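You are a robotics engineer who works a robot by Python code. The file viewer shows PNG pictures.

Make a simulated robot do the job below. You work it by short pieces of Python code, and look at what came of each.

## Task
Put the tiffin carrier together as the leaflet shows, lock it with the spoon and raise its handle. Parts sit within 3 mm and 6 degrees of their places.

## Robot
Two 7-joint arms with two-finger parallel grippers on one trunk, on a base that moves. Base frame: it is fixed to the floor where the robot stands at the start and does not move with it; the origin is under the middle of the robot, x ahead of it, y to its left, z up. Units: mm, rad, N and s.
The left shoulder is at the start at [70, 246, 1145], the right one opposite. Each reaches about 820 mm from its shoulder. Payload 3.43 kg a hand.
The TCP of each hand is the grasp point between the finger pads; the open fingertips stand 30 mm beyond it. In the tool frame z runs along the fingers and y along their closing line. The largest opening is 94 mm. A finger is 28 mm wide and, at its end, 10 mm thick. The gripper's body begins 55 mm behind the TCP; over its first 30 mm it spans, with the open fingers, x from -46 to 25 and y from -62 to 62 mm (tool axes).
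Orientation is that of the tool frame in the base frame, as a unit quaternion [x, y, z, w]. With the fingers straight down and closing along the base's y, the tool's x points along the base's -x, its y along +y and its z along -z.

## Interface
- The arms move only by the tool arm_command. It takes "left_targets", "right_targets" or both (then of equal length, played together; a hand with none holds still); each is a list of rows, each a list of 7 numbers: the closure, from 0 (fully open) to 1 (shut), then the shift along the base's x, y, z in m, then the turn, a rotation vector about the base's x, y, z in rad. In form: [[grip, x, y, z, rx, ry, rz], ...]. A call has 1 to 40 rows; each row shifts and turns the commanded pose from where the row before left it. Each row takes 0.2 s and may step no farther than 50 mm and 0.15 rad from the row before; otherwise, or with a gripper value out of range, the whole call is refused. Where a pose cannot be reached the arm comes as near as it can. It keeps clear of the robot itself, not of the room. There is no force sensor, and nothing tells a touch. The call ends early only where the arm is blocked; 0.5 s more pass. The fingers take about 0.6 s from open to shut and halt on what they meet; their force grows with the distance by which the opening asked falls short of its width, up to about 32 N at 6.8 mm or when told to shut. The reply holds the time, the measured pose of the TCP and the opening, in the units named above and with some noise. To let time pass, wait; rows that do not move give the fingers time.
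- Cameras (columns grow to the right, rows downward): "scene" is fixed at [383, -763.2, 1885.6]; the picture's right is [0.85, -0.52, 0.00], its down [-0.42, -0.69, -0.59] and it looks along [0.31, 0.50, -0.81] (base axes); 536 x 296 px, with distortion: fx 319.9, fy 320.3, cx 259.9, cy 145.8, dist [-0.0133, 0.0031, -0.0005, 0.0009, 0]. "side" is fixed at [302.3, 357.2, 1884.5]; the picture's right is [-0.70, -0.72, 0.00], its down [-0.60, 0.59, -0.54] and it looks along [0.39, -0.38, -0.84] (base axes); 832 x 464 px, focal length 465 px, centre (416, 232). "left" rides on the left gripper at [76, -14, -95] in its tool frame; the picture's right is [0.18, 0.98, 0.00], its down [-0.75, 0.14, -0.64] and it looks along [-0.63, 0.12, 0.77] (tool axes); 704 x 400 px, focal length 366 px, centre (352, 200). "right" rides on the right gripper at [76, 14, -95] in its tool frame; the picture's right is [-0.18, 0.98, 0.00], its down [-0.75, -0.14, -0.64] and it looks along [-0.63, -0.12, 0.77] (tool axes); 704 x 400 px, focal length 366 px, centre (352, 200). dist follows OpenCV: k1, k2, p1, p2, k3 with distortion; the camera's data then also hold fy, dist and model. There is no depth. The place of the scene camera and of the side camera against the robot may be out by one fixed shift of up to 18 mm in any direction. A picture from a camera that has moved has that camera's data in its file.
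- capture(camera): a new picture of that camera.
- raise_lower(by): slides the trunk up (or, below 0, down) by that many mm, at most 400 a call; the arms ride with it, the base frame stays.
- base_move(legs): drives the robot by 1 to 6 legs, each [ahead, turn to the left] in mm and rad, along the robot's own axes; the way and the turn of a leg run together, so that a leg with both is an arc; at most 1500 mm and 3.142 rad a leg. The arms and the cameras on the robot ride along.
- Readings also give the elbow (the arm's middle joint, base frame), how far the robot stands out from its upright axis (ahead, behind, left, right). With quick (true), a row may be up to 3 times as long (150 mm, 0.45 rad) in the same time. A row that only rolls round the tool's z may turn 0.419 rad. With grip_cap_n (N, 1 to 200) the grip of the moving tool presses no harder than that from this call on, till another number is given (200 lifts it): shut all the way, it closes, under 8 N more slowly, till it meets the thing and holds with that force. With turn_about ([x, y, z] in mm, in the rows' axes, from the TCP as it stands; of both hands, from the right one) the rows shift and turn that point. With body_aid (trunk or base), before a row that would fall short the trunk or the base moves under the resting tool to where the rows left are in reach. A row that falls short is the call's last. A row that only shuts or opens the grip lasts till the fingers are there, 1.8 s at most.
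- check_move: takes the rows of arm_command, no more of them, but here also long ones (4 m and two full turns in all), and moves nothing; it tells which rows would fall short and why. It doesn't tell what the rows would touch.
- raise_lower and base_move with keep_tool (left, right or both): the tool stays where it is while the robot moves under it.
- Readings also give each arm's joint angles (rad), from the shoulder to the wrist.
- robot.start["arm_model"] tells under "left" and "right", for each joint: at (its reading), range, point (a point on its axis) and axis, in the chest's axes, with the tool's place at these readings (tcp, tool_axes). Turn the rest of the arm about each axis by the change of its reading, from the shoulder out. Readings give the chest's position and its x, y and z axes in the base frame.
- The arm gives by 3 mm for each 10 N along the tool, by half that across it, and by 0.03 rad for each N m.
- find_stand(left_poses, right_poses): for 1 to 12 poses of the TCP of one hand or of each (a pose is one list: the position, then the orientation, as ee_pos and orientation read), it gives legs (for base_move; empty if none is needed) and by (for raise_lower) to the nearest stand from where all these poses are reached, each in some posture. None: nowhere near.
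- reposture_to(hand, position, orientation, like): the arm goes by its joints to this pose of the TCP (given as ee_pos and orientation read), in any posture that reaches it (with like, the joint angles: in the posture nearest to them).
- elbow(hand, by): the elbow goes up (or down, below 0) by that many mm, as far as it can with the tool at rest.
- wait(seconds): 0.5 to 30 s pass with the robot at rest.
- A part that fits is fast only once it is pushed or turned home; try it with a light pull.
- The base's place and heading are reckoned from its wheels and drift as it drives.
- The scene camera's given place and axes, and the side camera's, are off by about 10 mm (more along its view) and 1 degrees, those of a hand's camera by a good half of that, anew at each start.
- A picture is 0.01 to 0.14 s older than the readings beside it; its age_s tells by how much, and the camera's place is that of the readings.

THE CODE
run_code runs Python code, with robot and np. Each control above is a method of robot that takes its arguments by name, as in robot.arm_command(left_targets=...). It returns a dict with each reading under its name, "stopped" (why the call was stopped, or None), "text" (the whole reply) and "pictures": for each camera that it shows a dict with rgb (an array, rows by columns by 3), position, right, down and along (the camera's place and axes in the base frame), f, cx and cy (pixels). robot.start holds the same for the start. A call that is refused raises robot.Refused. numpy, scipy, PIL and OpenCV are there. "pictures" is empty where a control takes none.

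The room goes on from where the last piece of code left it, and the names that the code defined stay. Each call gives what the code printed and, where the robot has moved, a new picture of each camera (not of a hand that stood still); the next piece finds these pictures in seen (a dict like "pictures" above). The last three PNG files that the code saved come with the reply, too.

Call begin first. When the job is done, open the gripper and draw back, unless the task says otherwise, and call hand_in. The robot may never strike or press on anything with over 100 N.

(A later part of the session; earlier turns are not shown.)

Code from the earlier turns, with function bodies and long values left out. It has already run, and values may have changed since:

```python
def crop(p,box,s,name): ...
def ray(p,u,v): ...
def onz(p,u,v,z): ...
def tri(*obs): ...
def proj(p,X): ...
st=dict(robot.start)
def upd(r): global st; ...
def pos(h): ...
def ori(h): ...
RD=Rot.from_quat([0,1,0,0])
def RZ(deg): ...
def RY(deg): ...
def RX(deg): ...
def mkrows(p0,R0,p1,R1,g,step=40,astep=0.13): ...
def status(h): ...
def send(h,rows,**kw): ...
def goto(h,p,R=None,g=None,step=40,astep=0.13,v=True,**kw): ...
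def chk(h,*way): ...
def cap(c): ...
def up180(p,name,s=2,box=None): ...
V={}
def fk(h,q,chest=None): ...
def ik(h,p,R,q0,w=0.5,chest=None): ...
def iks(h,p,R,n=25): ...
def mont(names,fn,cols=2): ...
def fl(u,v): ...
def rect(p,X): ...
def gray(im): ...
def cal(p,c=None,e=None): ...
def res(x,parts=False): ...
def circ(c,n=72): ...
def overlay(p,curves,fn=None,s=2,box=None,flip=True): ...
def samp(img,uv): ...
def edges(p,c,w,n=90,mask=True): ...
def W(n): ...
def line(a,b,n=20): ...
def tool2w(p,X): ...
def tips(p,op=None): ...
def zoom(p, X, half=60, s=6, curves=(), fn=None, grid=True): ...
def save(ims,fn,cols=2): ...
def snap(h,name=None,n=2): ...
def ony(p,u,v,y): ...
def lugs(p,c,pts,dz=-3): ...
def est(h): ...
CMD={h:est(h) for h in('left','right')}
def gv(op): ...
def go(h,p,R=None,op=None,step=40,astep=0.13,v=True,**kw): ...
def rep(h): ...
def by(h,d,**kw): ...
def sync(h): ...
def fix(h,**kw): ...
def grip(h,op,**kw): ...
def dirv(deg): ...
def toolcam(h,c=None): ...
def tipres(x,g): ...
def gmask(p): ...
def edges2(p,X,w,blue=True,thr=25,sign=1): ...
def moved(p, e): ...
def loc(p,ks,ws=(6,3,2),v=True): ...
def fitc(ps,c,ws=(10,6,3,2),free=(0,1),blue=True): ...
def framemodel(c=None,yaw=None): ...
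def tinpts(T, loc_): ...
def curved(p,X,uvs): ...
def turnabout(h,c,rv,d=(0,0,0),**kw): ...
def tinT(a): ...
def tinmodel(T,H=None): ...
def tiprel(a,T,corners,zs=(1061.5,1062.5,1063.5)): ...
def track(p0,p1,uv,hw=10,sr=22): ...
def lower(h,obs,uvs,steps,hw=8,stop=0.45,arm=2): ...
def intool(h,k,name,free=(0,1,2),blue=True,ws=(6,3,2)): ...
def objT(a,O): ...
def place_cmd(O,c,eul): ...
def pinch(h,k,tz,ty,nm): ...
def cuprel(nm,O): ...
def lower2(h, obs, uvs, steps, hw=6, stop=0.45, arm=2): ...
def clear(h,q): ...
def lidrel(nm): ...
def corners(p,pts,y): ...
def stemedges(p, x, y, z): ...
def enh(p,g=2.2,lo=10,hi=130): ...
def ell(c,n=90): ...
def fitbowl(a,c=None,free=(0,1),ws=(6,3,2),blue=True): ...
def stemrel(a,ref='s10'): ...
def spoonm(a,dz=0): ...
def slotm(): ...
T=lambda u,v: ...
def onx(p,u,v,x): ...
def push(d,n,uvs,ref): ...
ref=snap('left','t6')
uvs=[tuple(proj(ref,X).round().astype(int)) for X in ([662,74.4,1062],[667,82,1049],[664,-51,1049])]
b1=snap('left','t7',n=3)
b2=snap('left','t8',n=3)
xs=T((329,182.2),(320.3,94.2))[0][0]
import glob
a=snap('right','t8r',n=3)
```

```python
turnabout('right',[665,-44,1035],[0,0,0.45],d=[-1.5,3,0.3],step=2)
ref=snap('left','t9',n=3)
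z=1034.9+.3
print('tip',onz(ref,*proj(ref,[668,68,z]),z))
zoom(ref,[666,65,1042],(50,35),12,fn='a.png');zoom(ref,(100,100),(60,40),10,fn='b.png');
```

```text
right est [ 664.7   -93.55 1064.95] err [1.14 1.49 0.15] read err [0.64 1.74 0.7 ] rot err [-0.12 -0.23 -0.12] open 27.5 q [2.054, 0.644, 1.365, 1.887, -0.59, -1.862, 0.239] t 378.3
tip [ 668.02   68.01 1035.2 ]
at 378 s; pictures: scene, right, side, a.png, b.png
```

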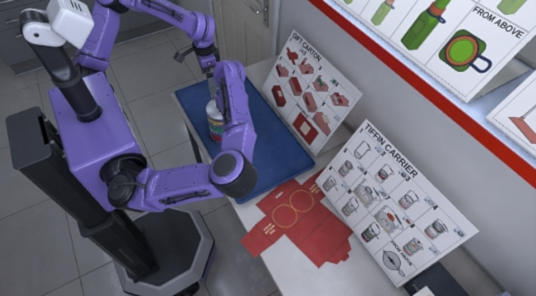

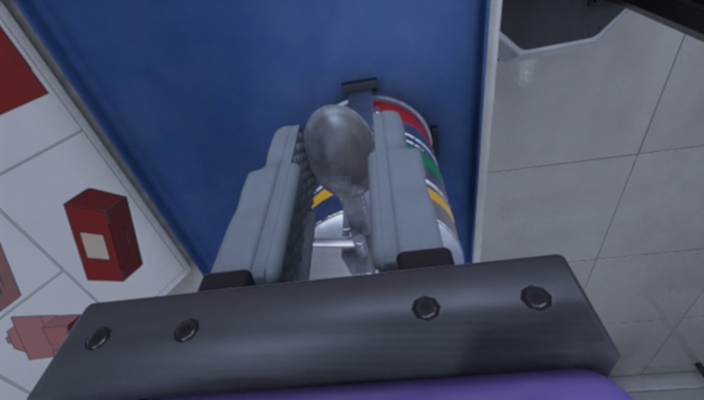

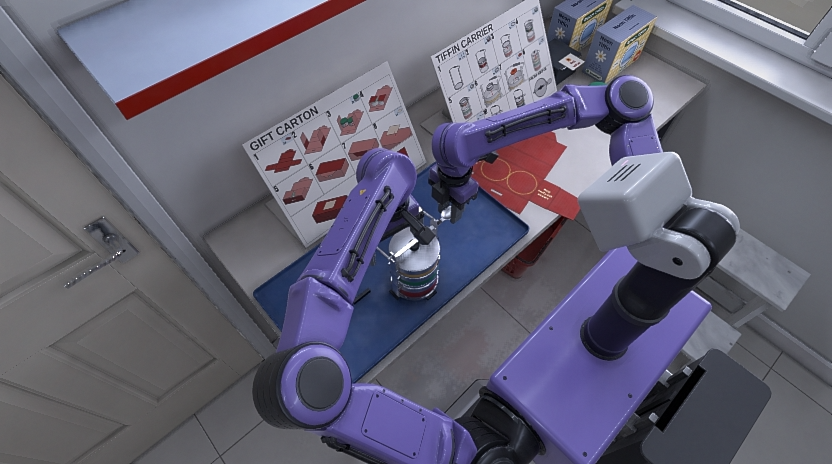

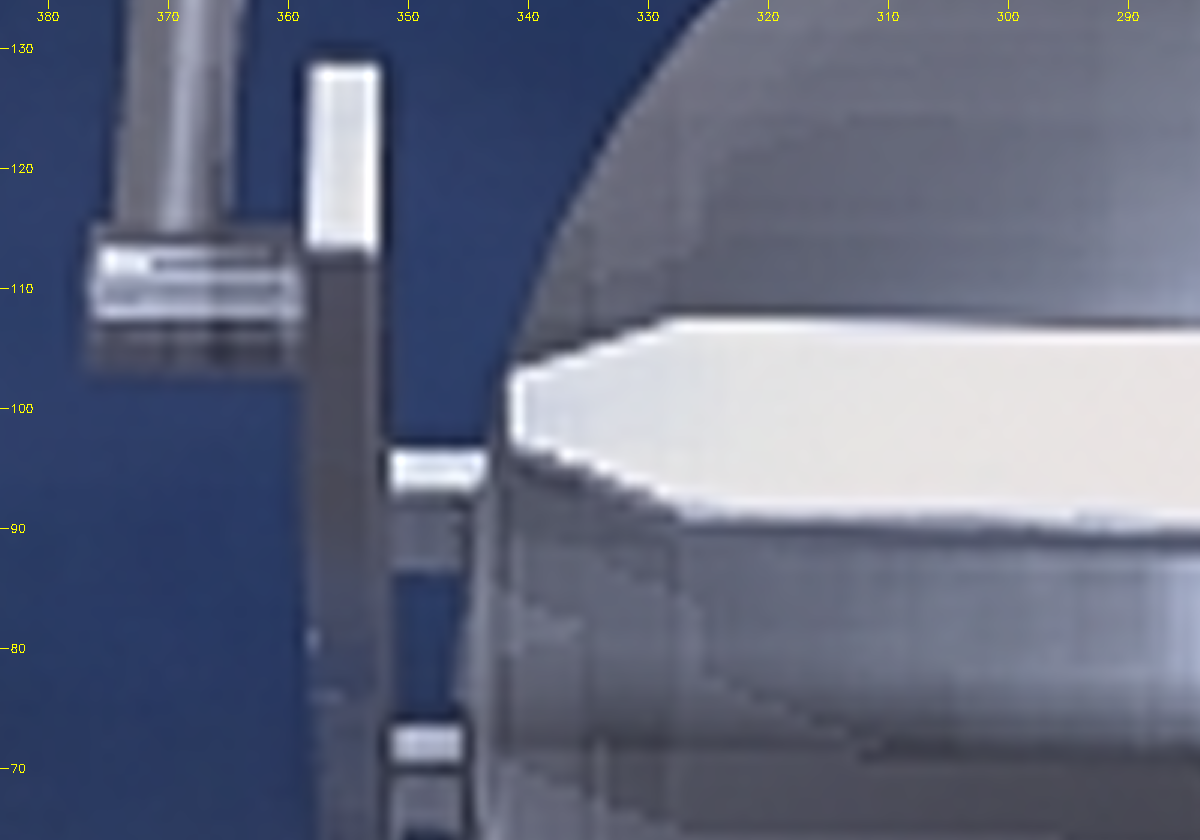

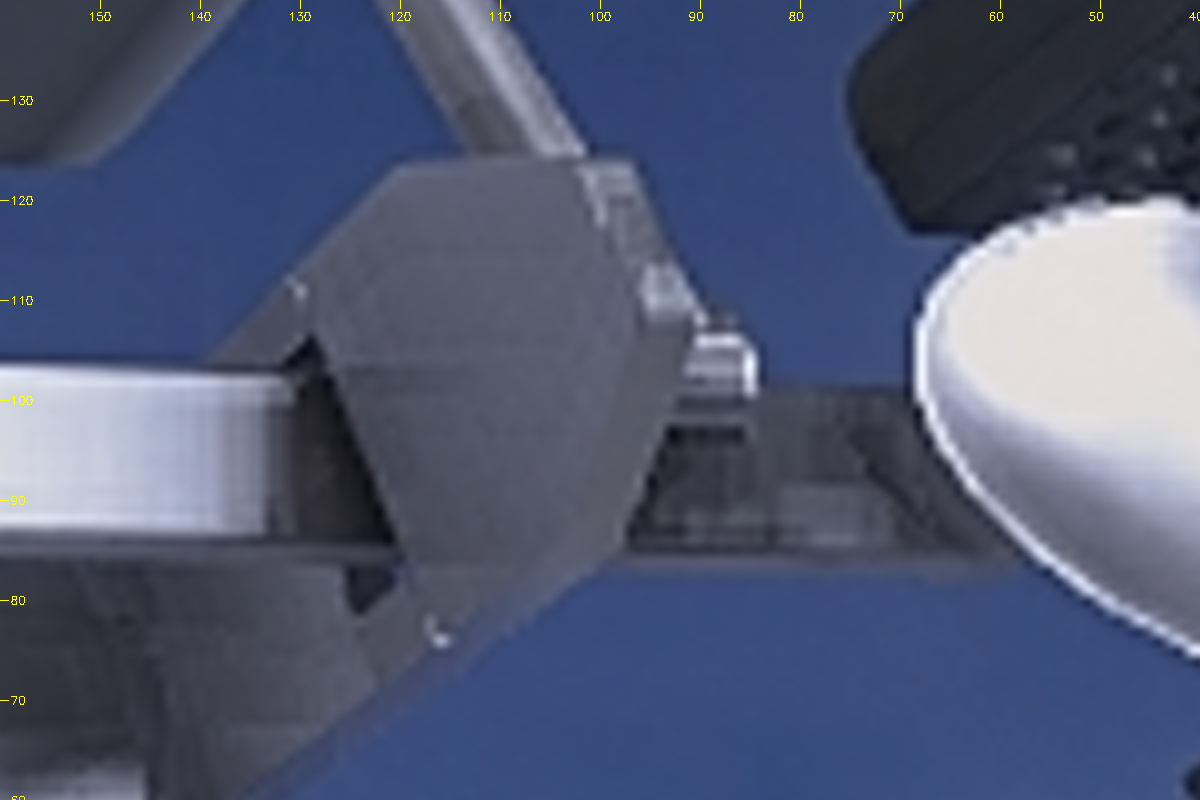

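```python
by('right',[-1.0,0.5,0],step=2)
AX=dirv(89)
for k in range(5):
    by('right',AX*3,step=3,v=False);p=snap('left')
    m=np.array([track(ref,p,uv,6) for uv in [(355,126),(100,120),(420,76)]])
    print(CMD['right'][0].round(1),pos('right'),m.round(1).tolist())
    if abs(m[0,0]-m[2,0])>1.5: print('upright moves');break
zoom(p,[666,75,1042],(50,35),12,fn='a.png');zoom(p,(100,100),(60,40),10,fn='b.png');
```

```text
right est [ 664.18  -93.08 1064.74] err [ 1.62  1.46 -0.06] read err [1.14 1.74 0.4 ] rot err [-0.1  -0.22 -0.02] open 27.5 q [2.054, 0.644, 1.365, 1.888, -0.59, -1.862, 0.239] t 378.8
[ 662.6  -91.5 1064.8] [ 664.7  -91.2 1064.7] [[0.0, -0.1], [0.1, -0.1], [0.8, 0.1]]
[ 662.7  -88.5 1064.8] [ 664.2  -85.7 1064.9] [[-0.1, -0.0], [-0.1, 0.1], [0.2, 0.1]]
[ 662.7  -85.5 1064.8] [ 664.7  -84.3 1065.2] [[-0.1, -0.0], [-0.3, 0.1], [-0.0, 0.1]]
[ 662.8  -82.5 1064.8] [ 664.7  -80.9 1064.4] [[-0.2, -0.1], [-0.0, -0.0], [0.7, 0.1]]
[ 662.8  -79.5 1064.8] [ 664.1  -79.1 1065.5] [[-0.0, -0.0], [0.1, -0.0], [0.1, 0.1]]
at 382 s; pictures: scene, right, side, a.png, b.png
```

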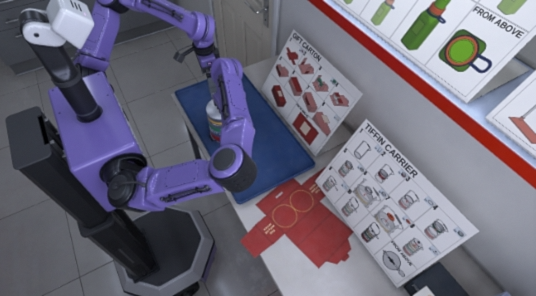

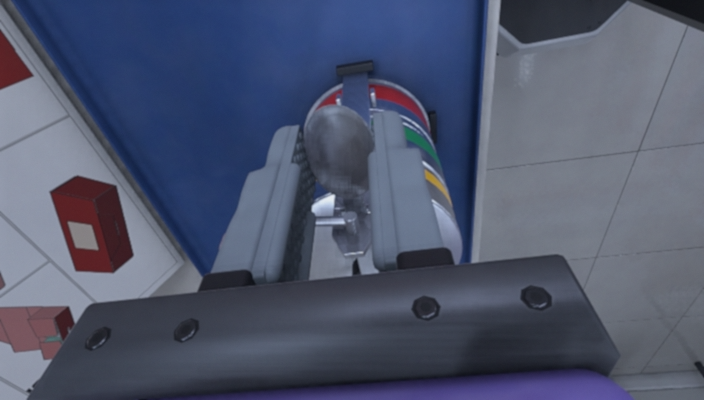

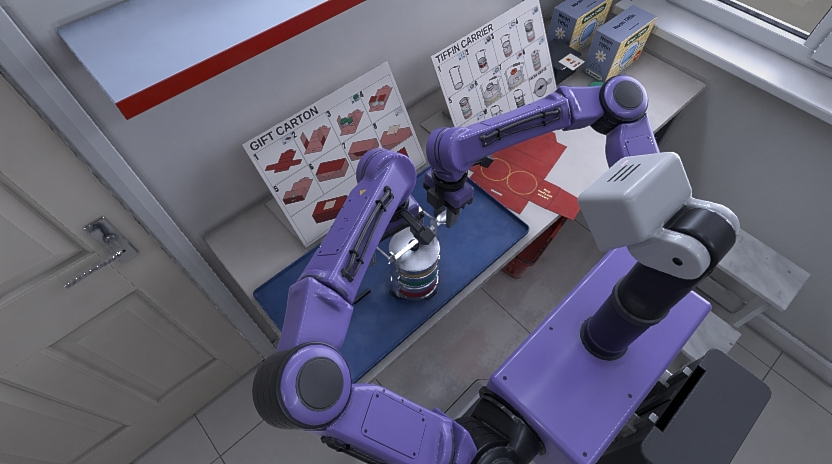

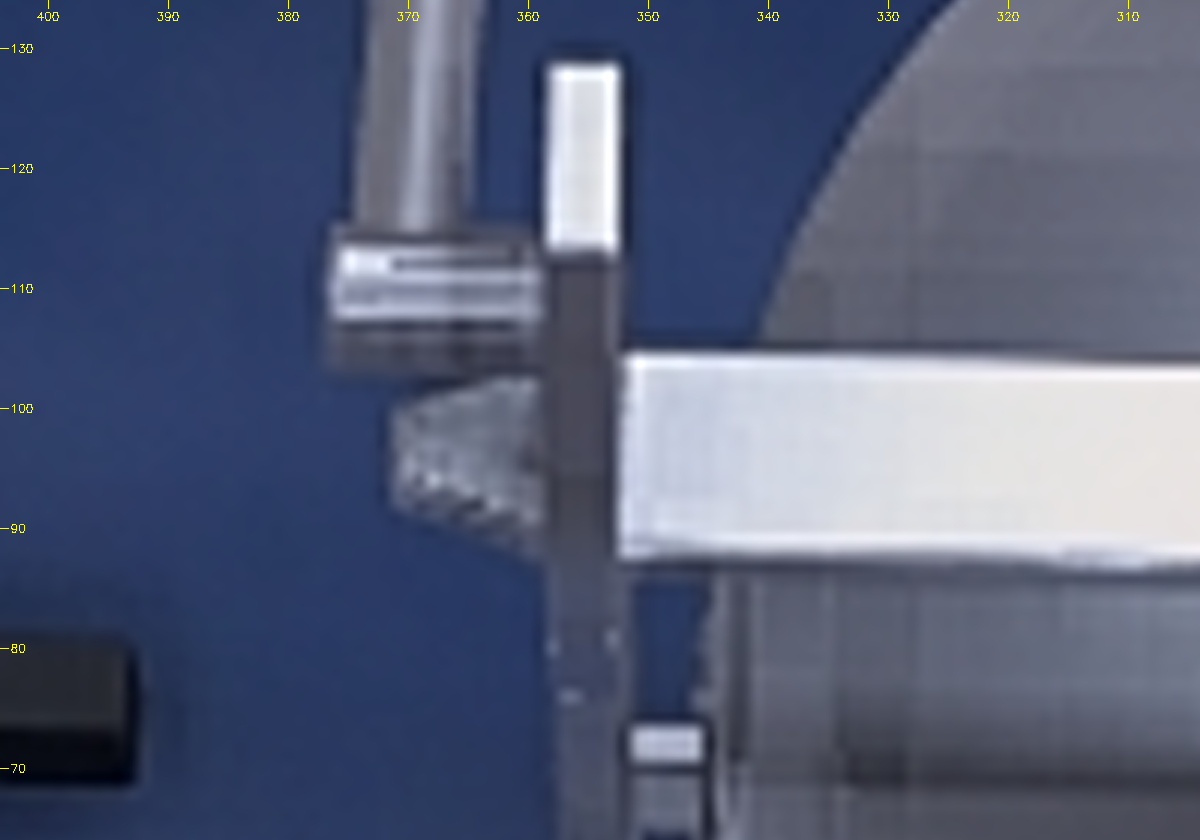

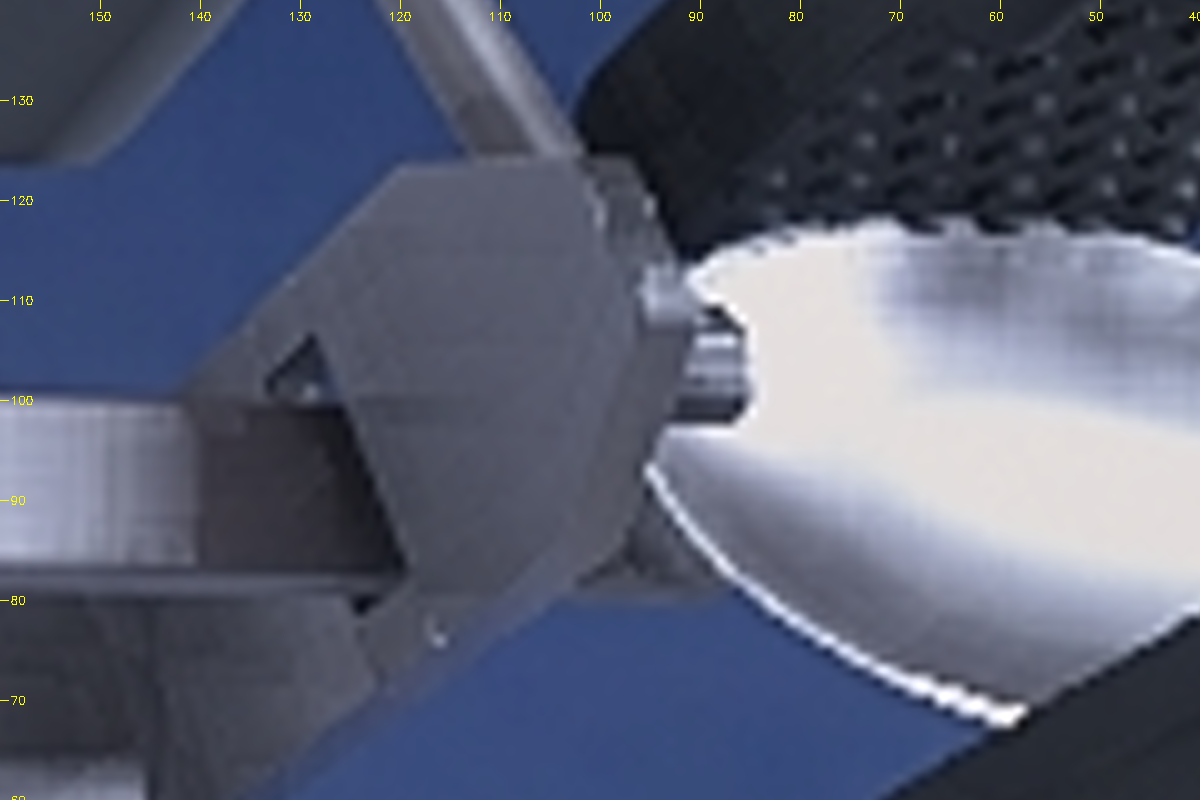

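```python
for k in range(2):
    by('right',AX*2+[0.2,0,-0.5],step=3,v=False);p=snap('left')
    m=np.array([track(ref,p,uv,6) for uv in [(355,126),(118,122),(420,76)]])
    print(CMD['right'][0].round(1),pos('right'),m.round(1).tolist())
a=snap('right','t10r',n=3)
zoom(p,[666,75,1042],(50,35),12,fn='a.png');zoom(a,(345,200),(75,60),7,fn='b.png');
```

```text
[ 663.1  -77.5 1064.3] [ 665.   -77.4 1063.4] [[-0.0, -0.0], [-0.3, -0.2], [0.7, 0.1]]
[ 663.3  -75.5 1063.8] [ 664.4  -75.9 1063.7] [[0.0, 0.0], [-0.1, -0.0], [-0.8, 0.1]]
at 383 s; pictures: scene, right, side, a.png, b.png
```

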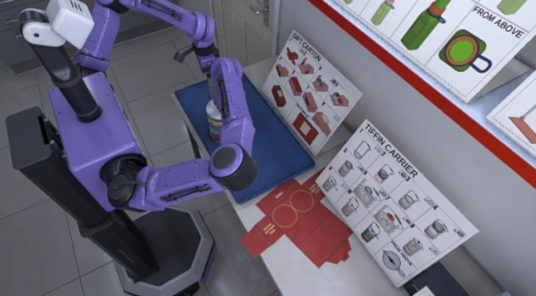

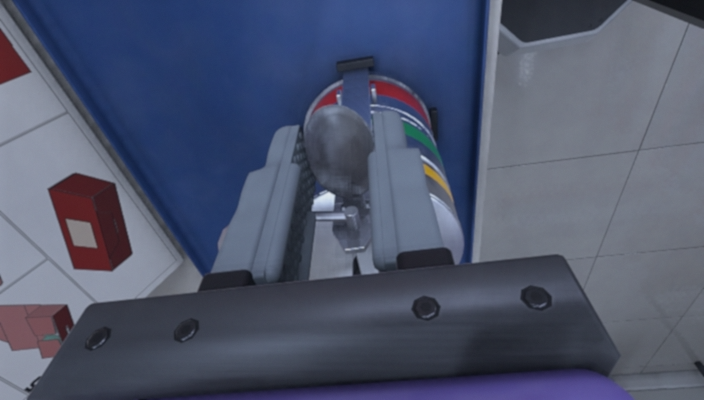

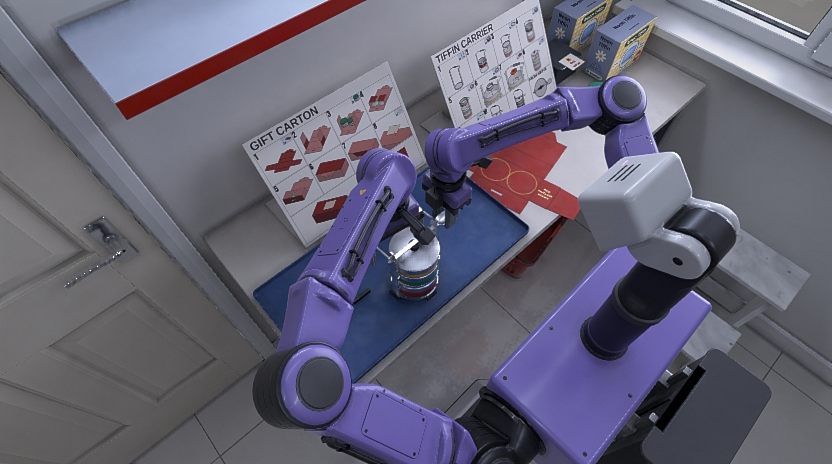

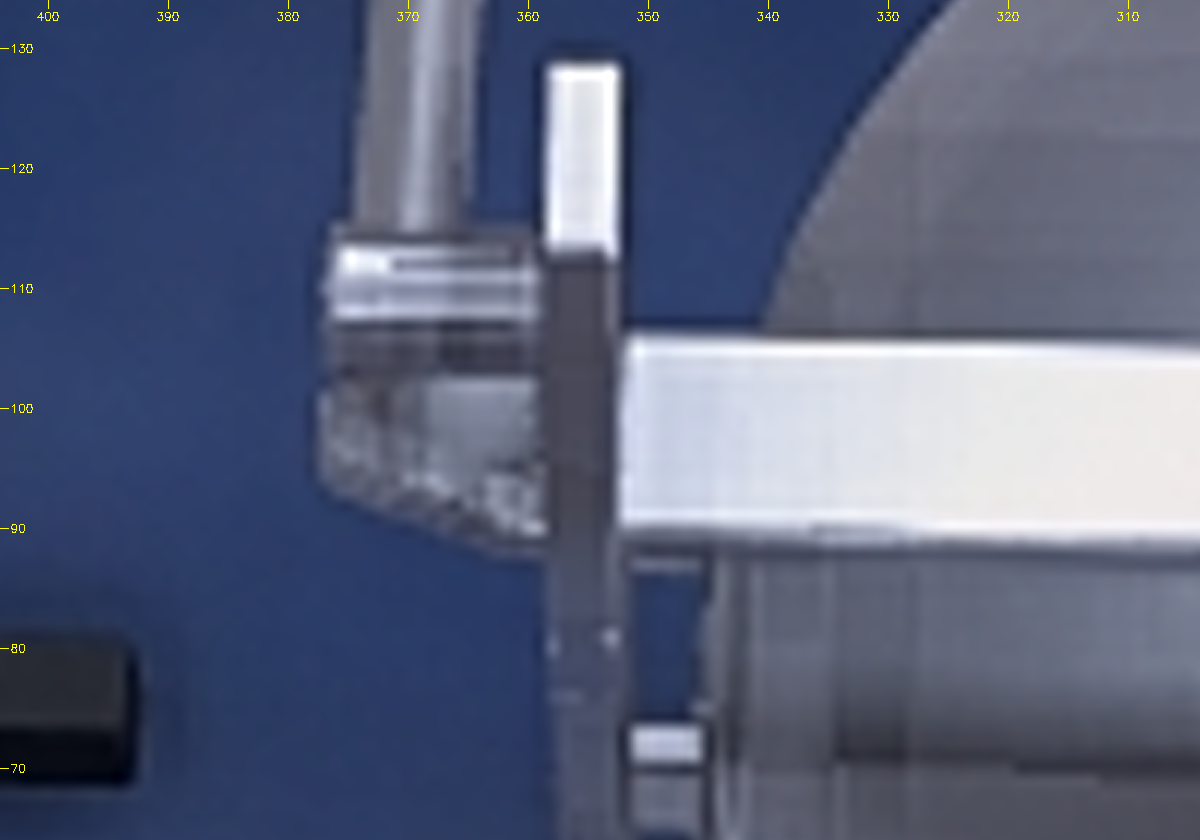

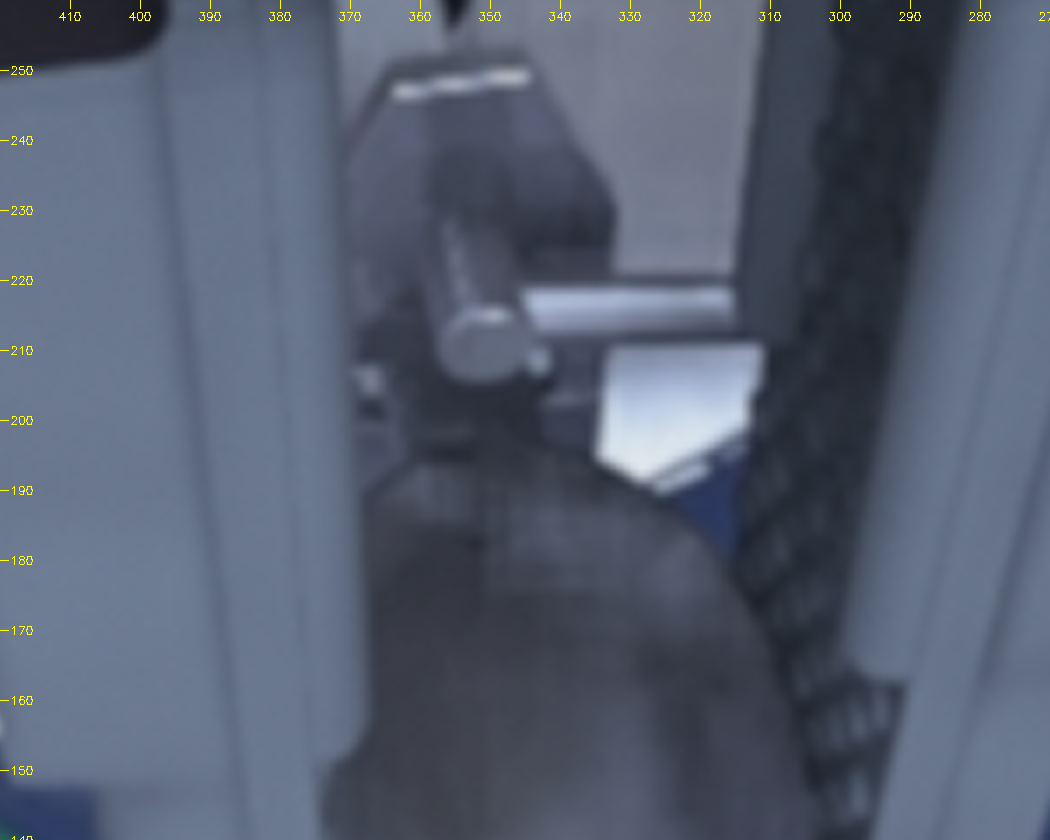

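```python
grip('right',33);grip('right',44)
p=snap('left','t11')
by('right',[0,-5,15],step=5)
by('right',[0,-25,35],step=15)
p2=snap('left','t12')
save([zoom(p,[666,75,1042],(50,30),8),zoom(p2,[666,75,1042],(50,30),8),zoom(p,(85,100),(50,30),8),zoom(p2,(85,100),(50,30),8)],'a.png',2)
RLf=RZ(-12)*RY(-35)*RD
chk('right',([700,-300,1130],RZ(40)*RY(-15)*RD),([760,-500,1040],RLf))
```

```text
right opening 33.6
right opening 43.5
right est [ 664.39  -79.41 1078.02] err [ 1.09  1.14 -0.78] read err [1.21 0.74 0.1 ] rot err [ 0.01 -0.18 -0.04] open 43.5 q [2.087, 0.593, 1.363, 1.847, -0.546, -1.868, 0.246] t 386.7
right est [ 665.45 -102.93 1113.35] err [ 2.15  2.62 -0.45] read err [2.31 2.44 0.3 ] rot err [-0.01 -0.22  0.04] open 43.5 q [2.15, 0.654, 1.377, 1.834, -0.445, -1.969, 0.241] t 388.0
every row is in reach
at 388 s; pictures: scene, right, side, a.png
```

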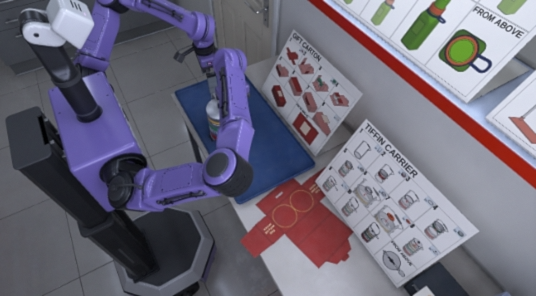

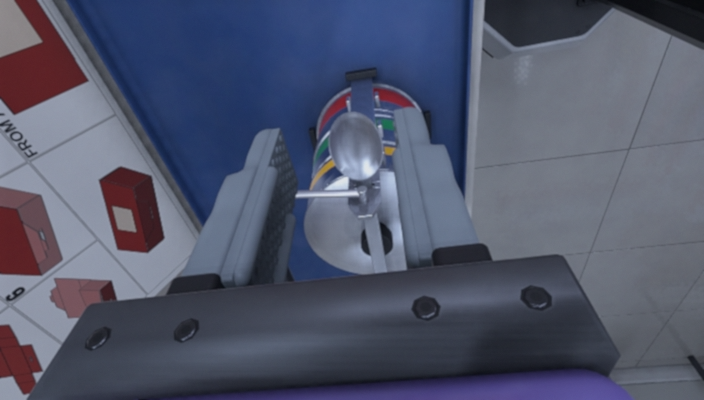

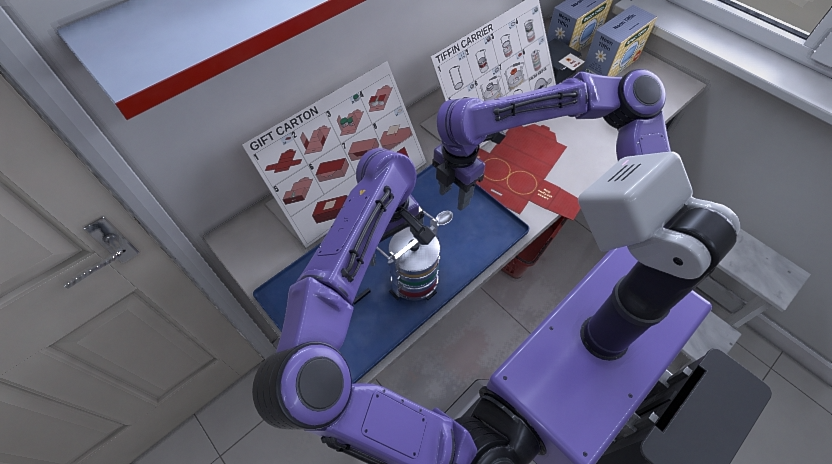

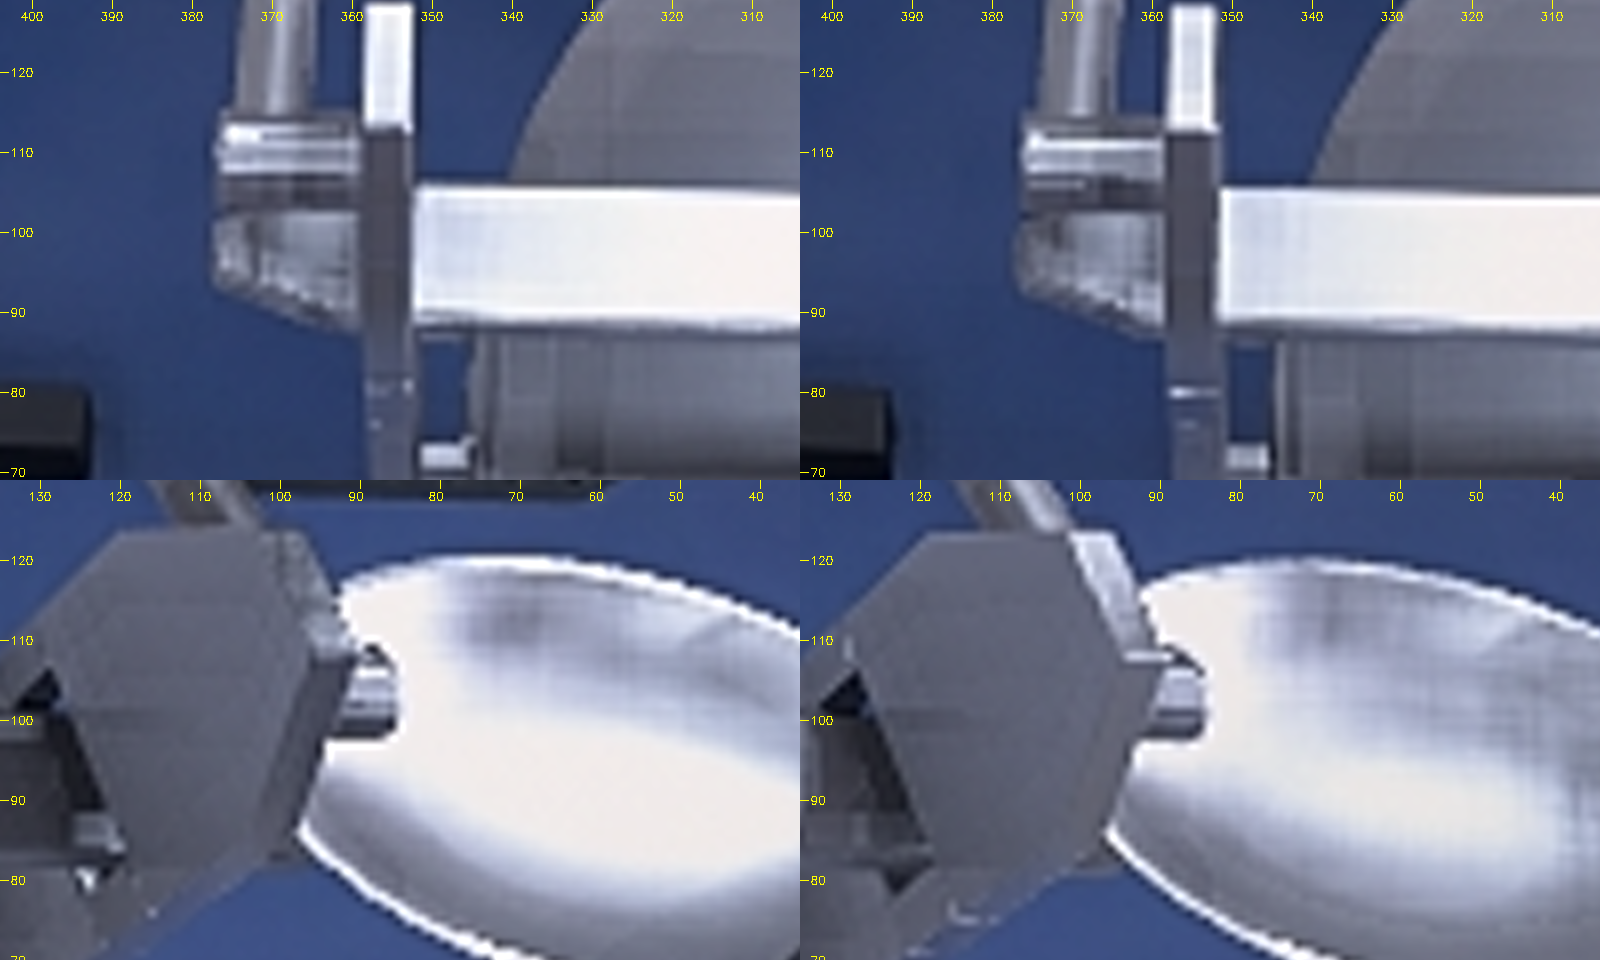

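```python
sc=seen['scene']
for uv in [(315,183),(398,288),(393,262)]: print(uv,onz(sc,*uv,862),onz(sc,*uv,900))
e=W('e1');print(tri((sc,393,262),(e,385,264)))
sd=seen['side']
e=W('t0');print(tri((sc,393,262),(e,385,264)))
```

```text
(315, 183) [ 856.45 -377.71  862.  ] [ 838.87 -392.02  900.  ]
(398, 288) [ 849.37 -795.41  862.  ] [ 832.05 -794.22  900.  ]
(393, 262) [ 892.44 -732.07  862.  ] [ 873.53 -733.23  900.  ]
(array([ 870.69, -733.49,  895.77]), [4.4, 4.4])
(array([ 869.43, -733.58,  897.32]), [4.9, 4.9])
at 388 s; pictures: none, as the robot has not moved
```

```python
RLf=RZ(0)*RY(-18)*RD
chk('right',([670,-250,1130],RZ(60)*RD),([720,-500,1080],RZ(10)*RY(-10)*RD),([780,-715,985],RLf))
go('right',[670,-250,1130],RZ(60)*RD,op=94)
go('right',[720,-500,1080],RZ(10)*RY(-10)*RD)
go('right',[780,-715,985],RLf)
a=snap('right','lf1',n=5)
zoom(a,[870,-733,897],(110,80),6,fn='a.png');
```

```text
right hand would fall short: row 3 (row 3: the arm is stretched; short by 11.0 mm and 0.017 rad; no clear posture reaches the last pose from here; it does with the base 100.0 mm ahead and 0.0 to the left; it does with the tool turned by [-0.506, 0.0, -0.157] rad about the base axes; with body_aid the robot looks for a place from which the rows are in reach)
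right est [ 672.57 -246.21 1128.68] err [ 2.57  3.79 -1.32] read err [ 1.7  3.6 -0.4] rot err [-0.06 -0.23 -0.12] open 94.3 q [2.327, 1.0, 1.197, 1.883, -0.387, -2.122, 0.529] t 389.4
right est [ 719.61 -498.07 1079.63] err [-0.39  1.93 -0.37] read err [-1.5  2.2  0.6] rot err [-0.2   0.07 -0.06] open 94.3 q [2.307, 1.382, 1.075, 1.557, -0.785, -1.997, 0.646] t 391.4
time: 393.5
left_ee_pos: [659.4, 75.1, 1125.0]
left_orientation: [0.088, 0.996, -0.002, 0.001]
left_opening: 94.0
left_joint angles: [2.377, 0.504, 1.161, 1.778, -0.335, -1.78, 1.468]
left_elbow: [482.8, 366.0, 1327.1]
right_ee_pos: [777.5, -705.7, 988.8]
right_orientation: [-0.002, 0.988, -0.001, 0.154]
right_opening: 94.3
right_joint angles: [1.7, 0.901, 1.035, 0.166, -0.431, -1.616, -0.298]
right_elbow: [493.8, -458.6, 1150.8]
right hand out of reach, approached as far as the arm can: row 7 (row 7: the arm is stretched; short by 8.0 mm and 0.0 rad)
right joints allow a turn about the tool's z of: [3.316, -2.793]
trunk travel left (down, up): [-723.0, 117.0]
robot x, y, heading: [222.2, -0.4, 0.001]
stands out: [579.0, 272.0, 434.0, 768.0]
chest position: [222.5, -0.4, 1143.2]
chest axes: [[1.0, 0.0021, 0.0001], [-0.0021, 1.0, 0.0], [-0.0001, 0.0, 1.0]]
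Traceback (most recent call last):
  File "code127", line 5, in <module>
    go('right',[780,-715,985],RLf)
    ~~^^^^^^^^^^^^^^^^^^^^^^^^^^^^
  File "code26", line 12, in go
    print(r['text']);CMD[h]=est(h);raise RuntimeError('short')
                                   ^^^^^^^^^^^^^^^^^^^^^^^^^^^
RuntimeError: short
at 393 s; pictures: scene, right, side
```

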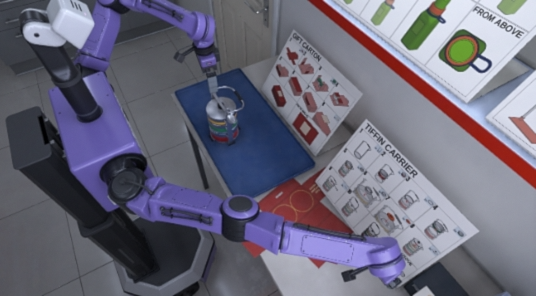

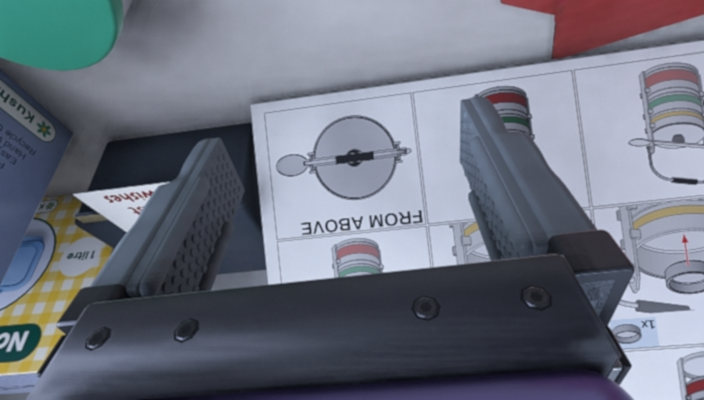

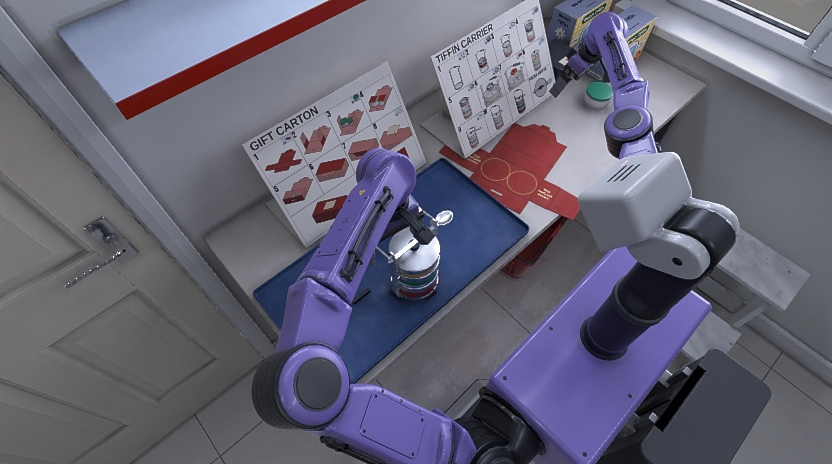

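```python
a=snap('right','lf1',n=8)
# rectify the panel by its four corners
src=np.float32([[427,224],[277,240],[265,113],[412,93.5]]);
zoom(a,(345,165),(90,80),8,fn='a.png')
zoom(a,(400,153),(22,16),24,fn='b.png');zoom(a,(300,163),(30,20),18,fn='c.png');
```

```text
at 393 s; pictures: a.png, b.png, c.png
```

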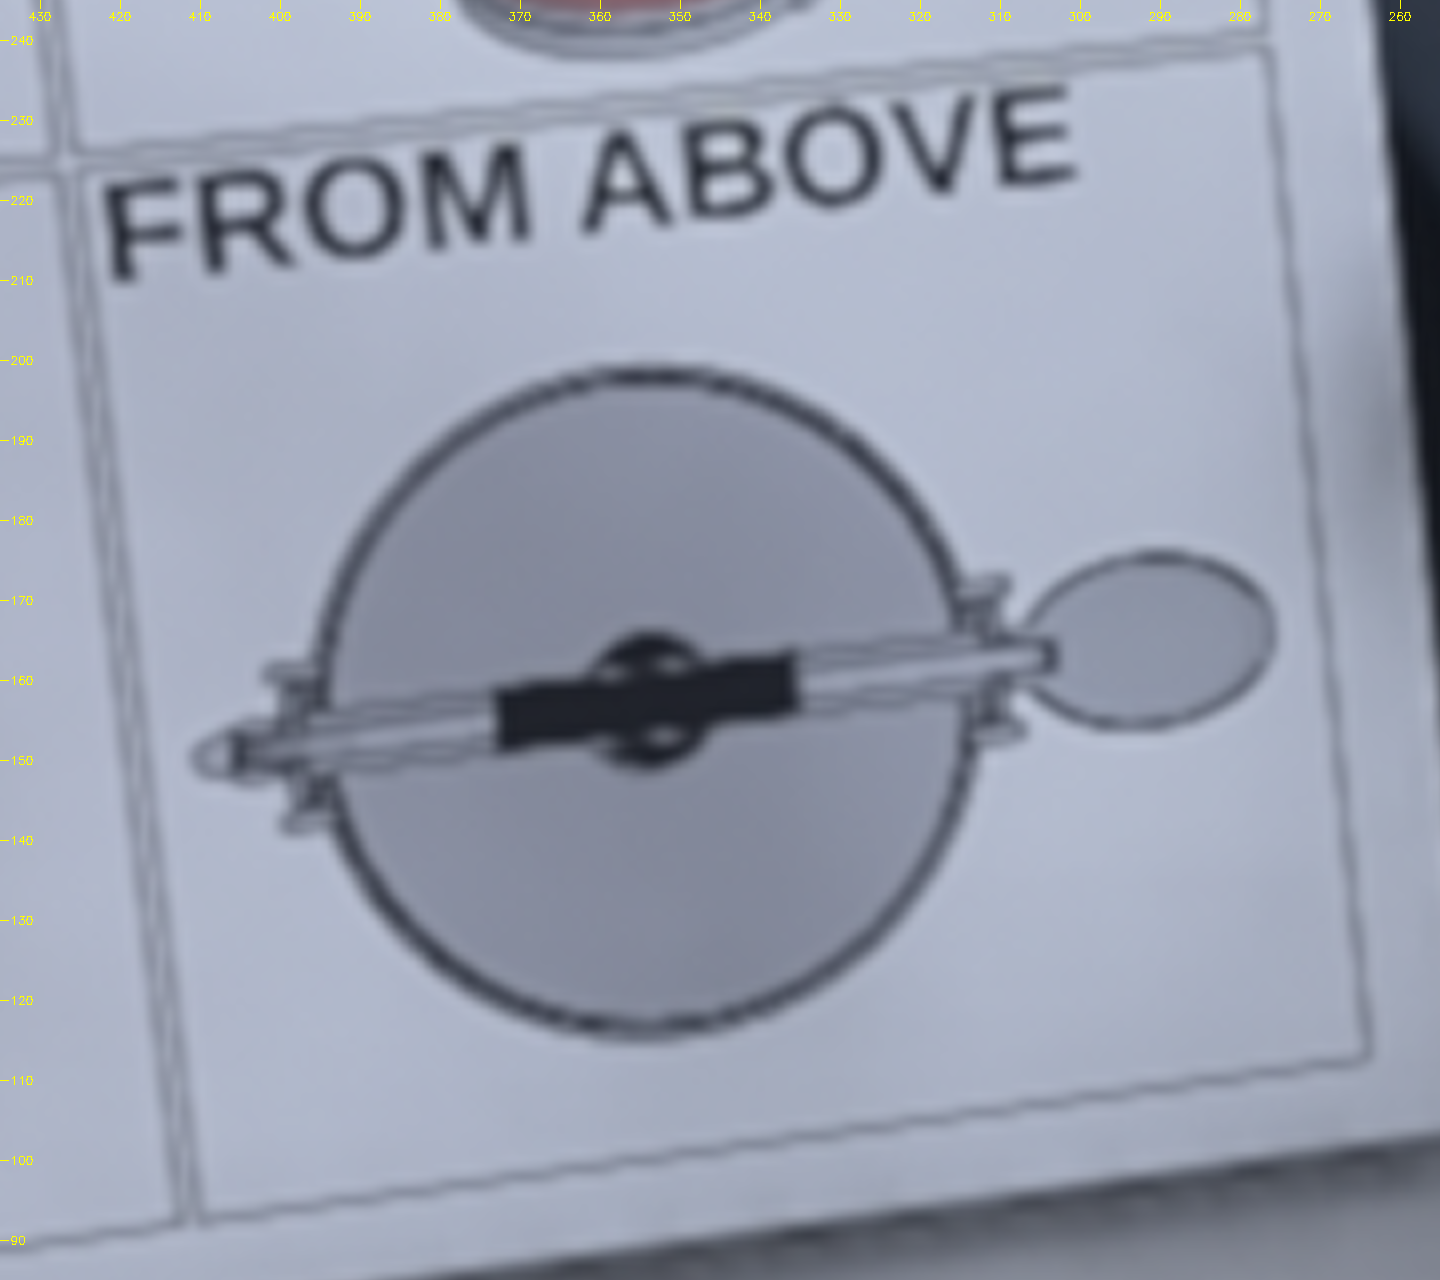

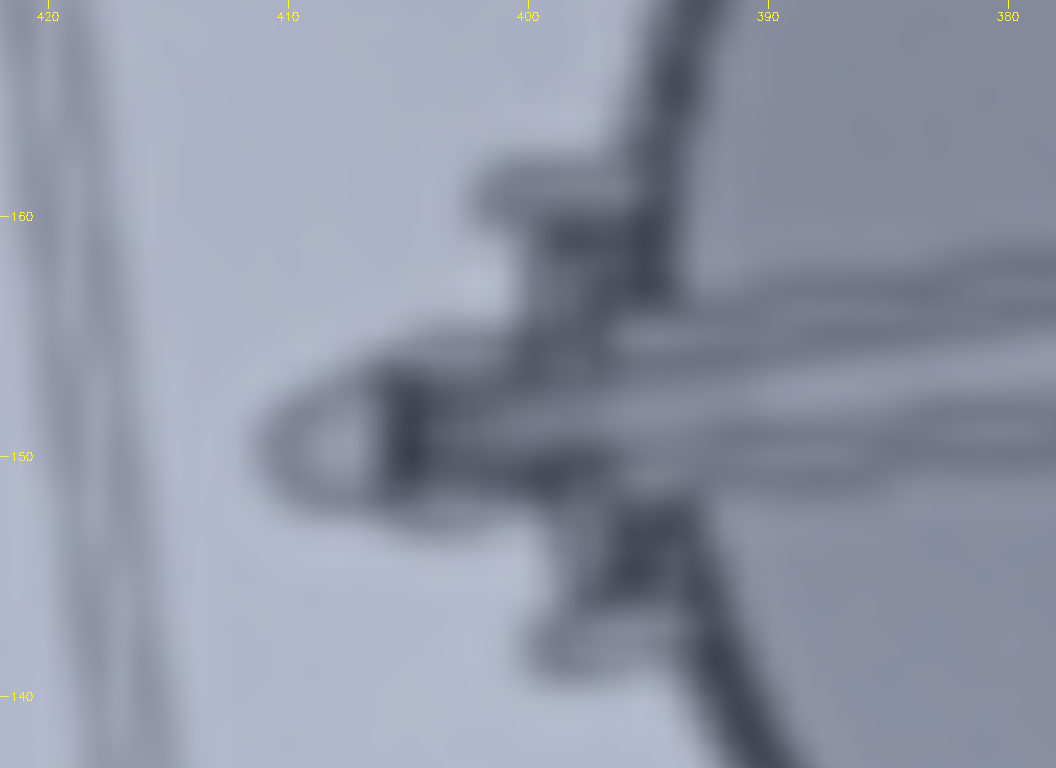

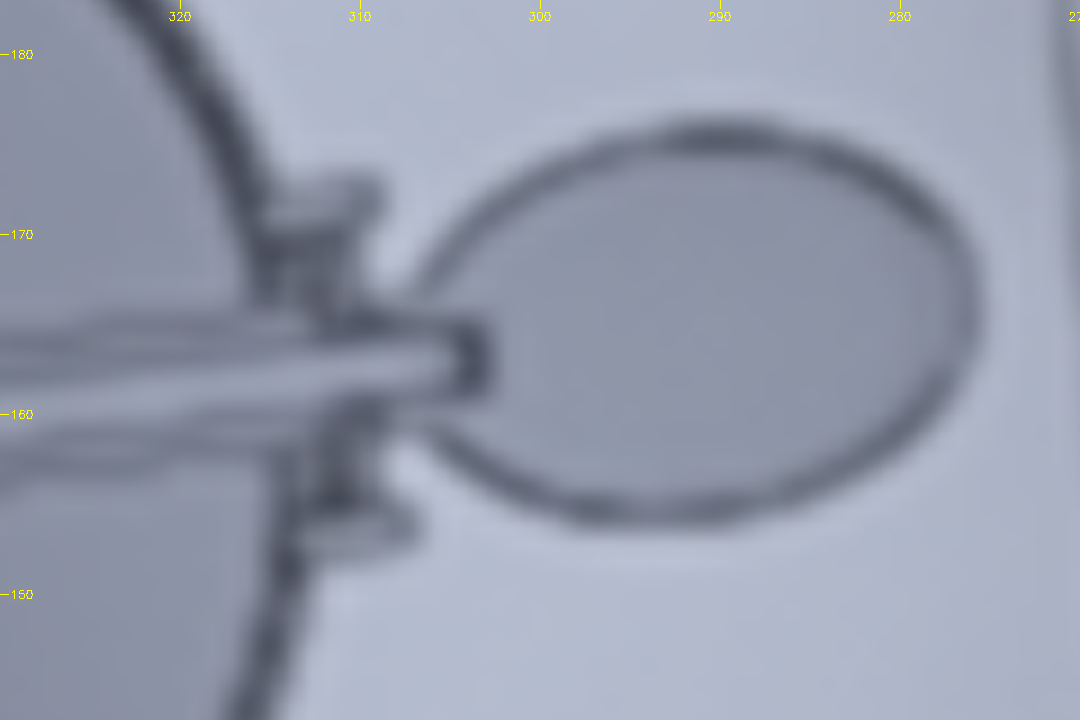

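```python
go('right',[745,-640,1020],RZ(3)*RY(-14)*RD)
go('right',[720,-500,1080],RZ(10)*RY(-10)*RD)
go('right',[670,-250,1110],RZ(60)*RD,op=0)
go('right',[663,-150,1090],RZ(89)*RD)
go('right',[663,-128,1056],step=12)
a=snap('right','u0r');ref=snap('left','u0',n=3)
zoom(ref,(70,100),(70,50),8,fn='a.png');print(st['right_joint angles'],st['right_elbow'])
```

```text
right est [ 745.47 -640.04 1019.16] err [ 0.47 -0.04 -0.84] read err [ 1.  -1.  -0.1] rot err [-0.24 -0.39 -0.04] open 94.3 q [2.33, 1.251, 0.705, 1.047, -0.761, -1.588, 0.108] t 395.1
right est [ 723.17 -499.21 1081.39] err [3.17 0.79 1.39] read err [3.3 0.7 1.9] rot err [-0.14 -0.03 -0.04] open 94.3 q [2.536, 1.33, 0.796, 1.534, -0.754, -1.918, 0.586] t 396.7
right est [ 672.08 -251.88 1111.07] err [ 2.08 -1.88  1.07] read err [ 2.9 -2.1  0.7] rot err [-0.    0.22 -0.08] open 0.0 q [2.487, 0.969, 0.956, 1.908, -0.426, -1.951, 0.38] t 398.8
right est [ 664.98 -153.83 1089.7 ] err [ 1.98 -3.83 -0.3 ] read err [ 2.4 -3.4  0.3] rot err [ 0.05 -0.03 -0.08] open 0.0 q [2.313, 0.763, 1.131, 1.927, -0.482, -1.815, 0.045] t 400.2
right est [ 665.59 -128.73 1056.77] err [ 2.59 -0.73  0.77] read err [ 2.5 -1.3 -0.1] rot err [ 0.12 -0.1  -0.04] open 0.0 q [2.236, 0.705, 1.138, 1.939, -0.572, -1.719, 0.065] t 401.5
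[2.236, 0.705, 1.138, 1.939, -0.572, -1.719, 0.065] [489.9, -411.5, 1277.6]
at 401 s; pictures: scene, right, side, a.png
```

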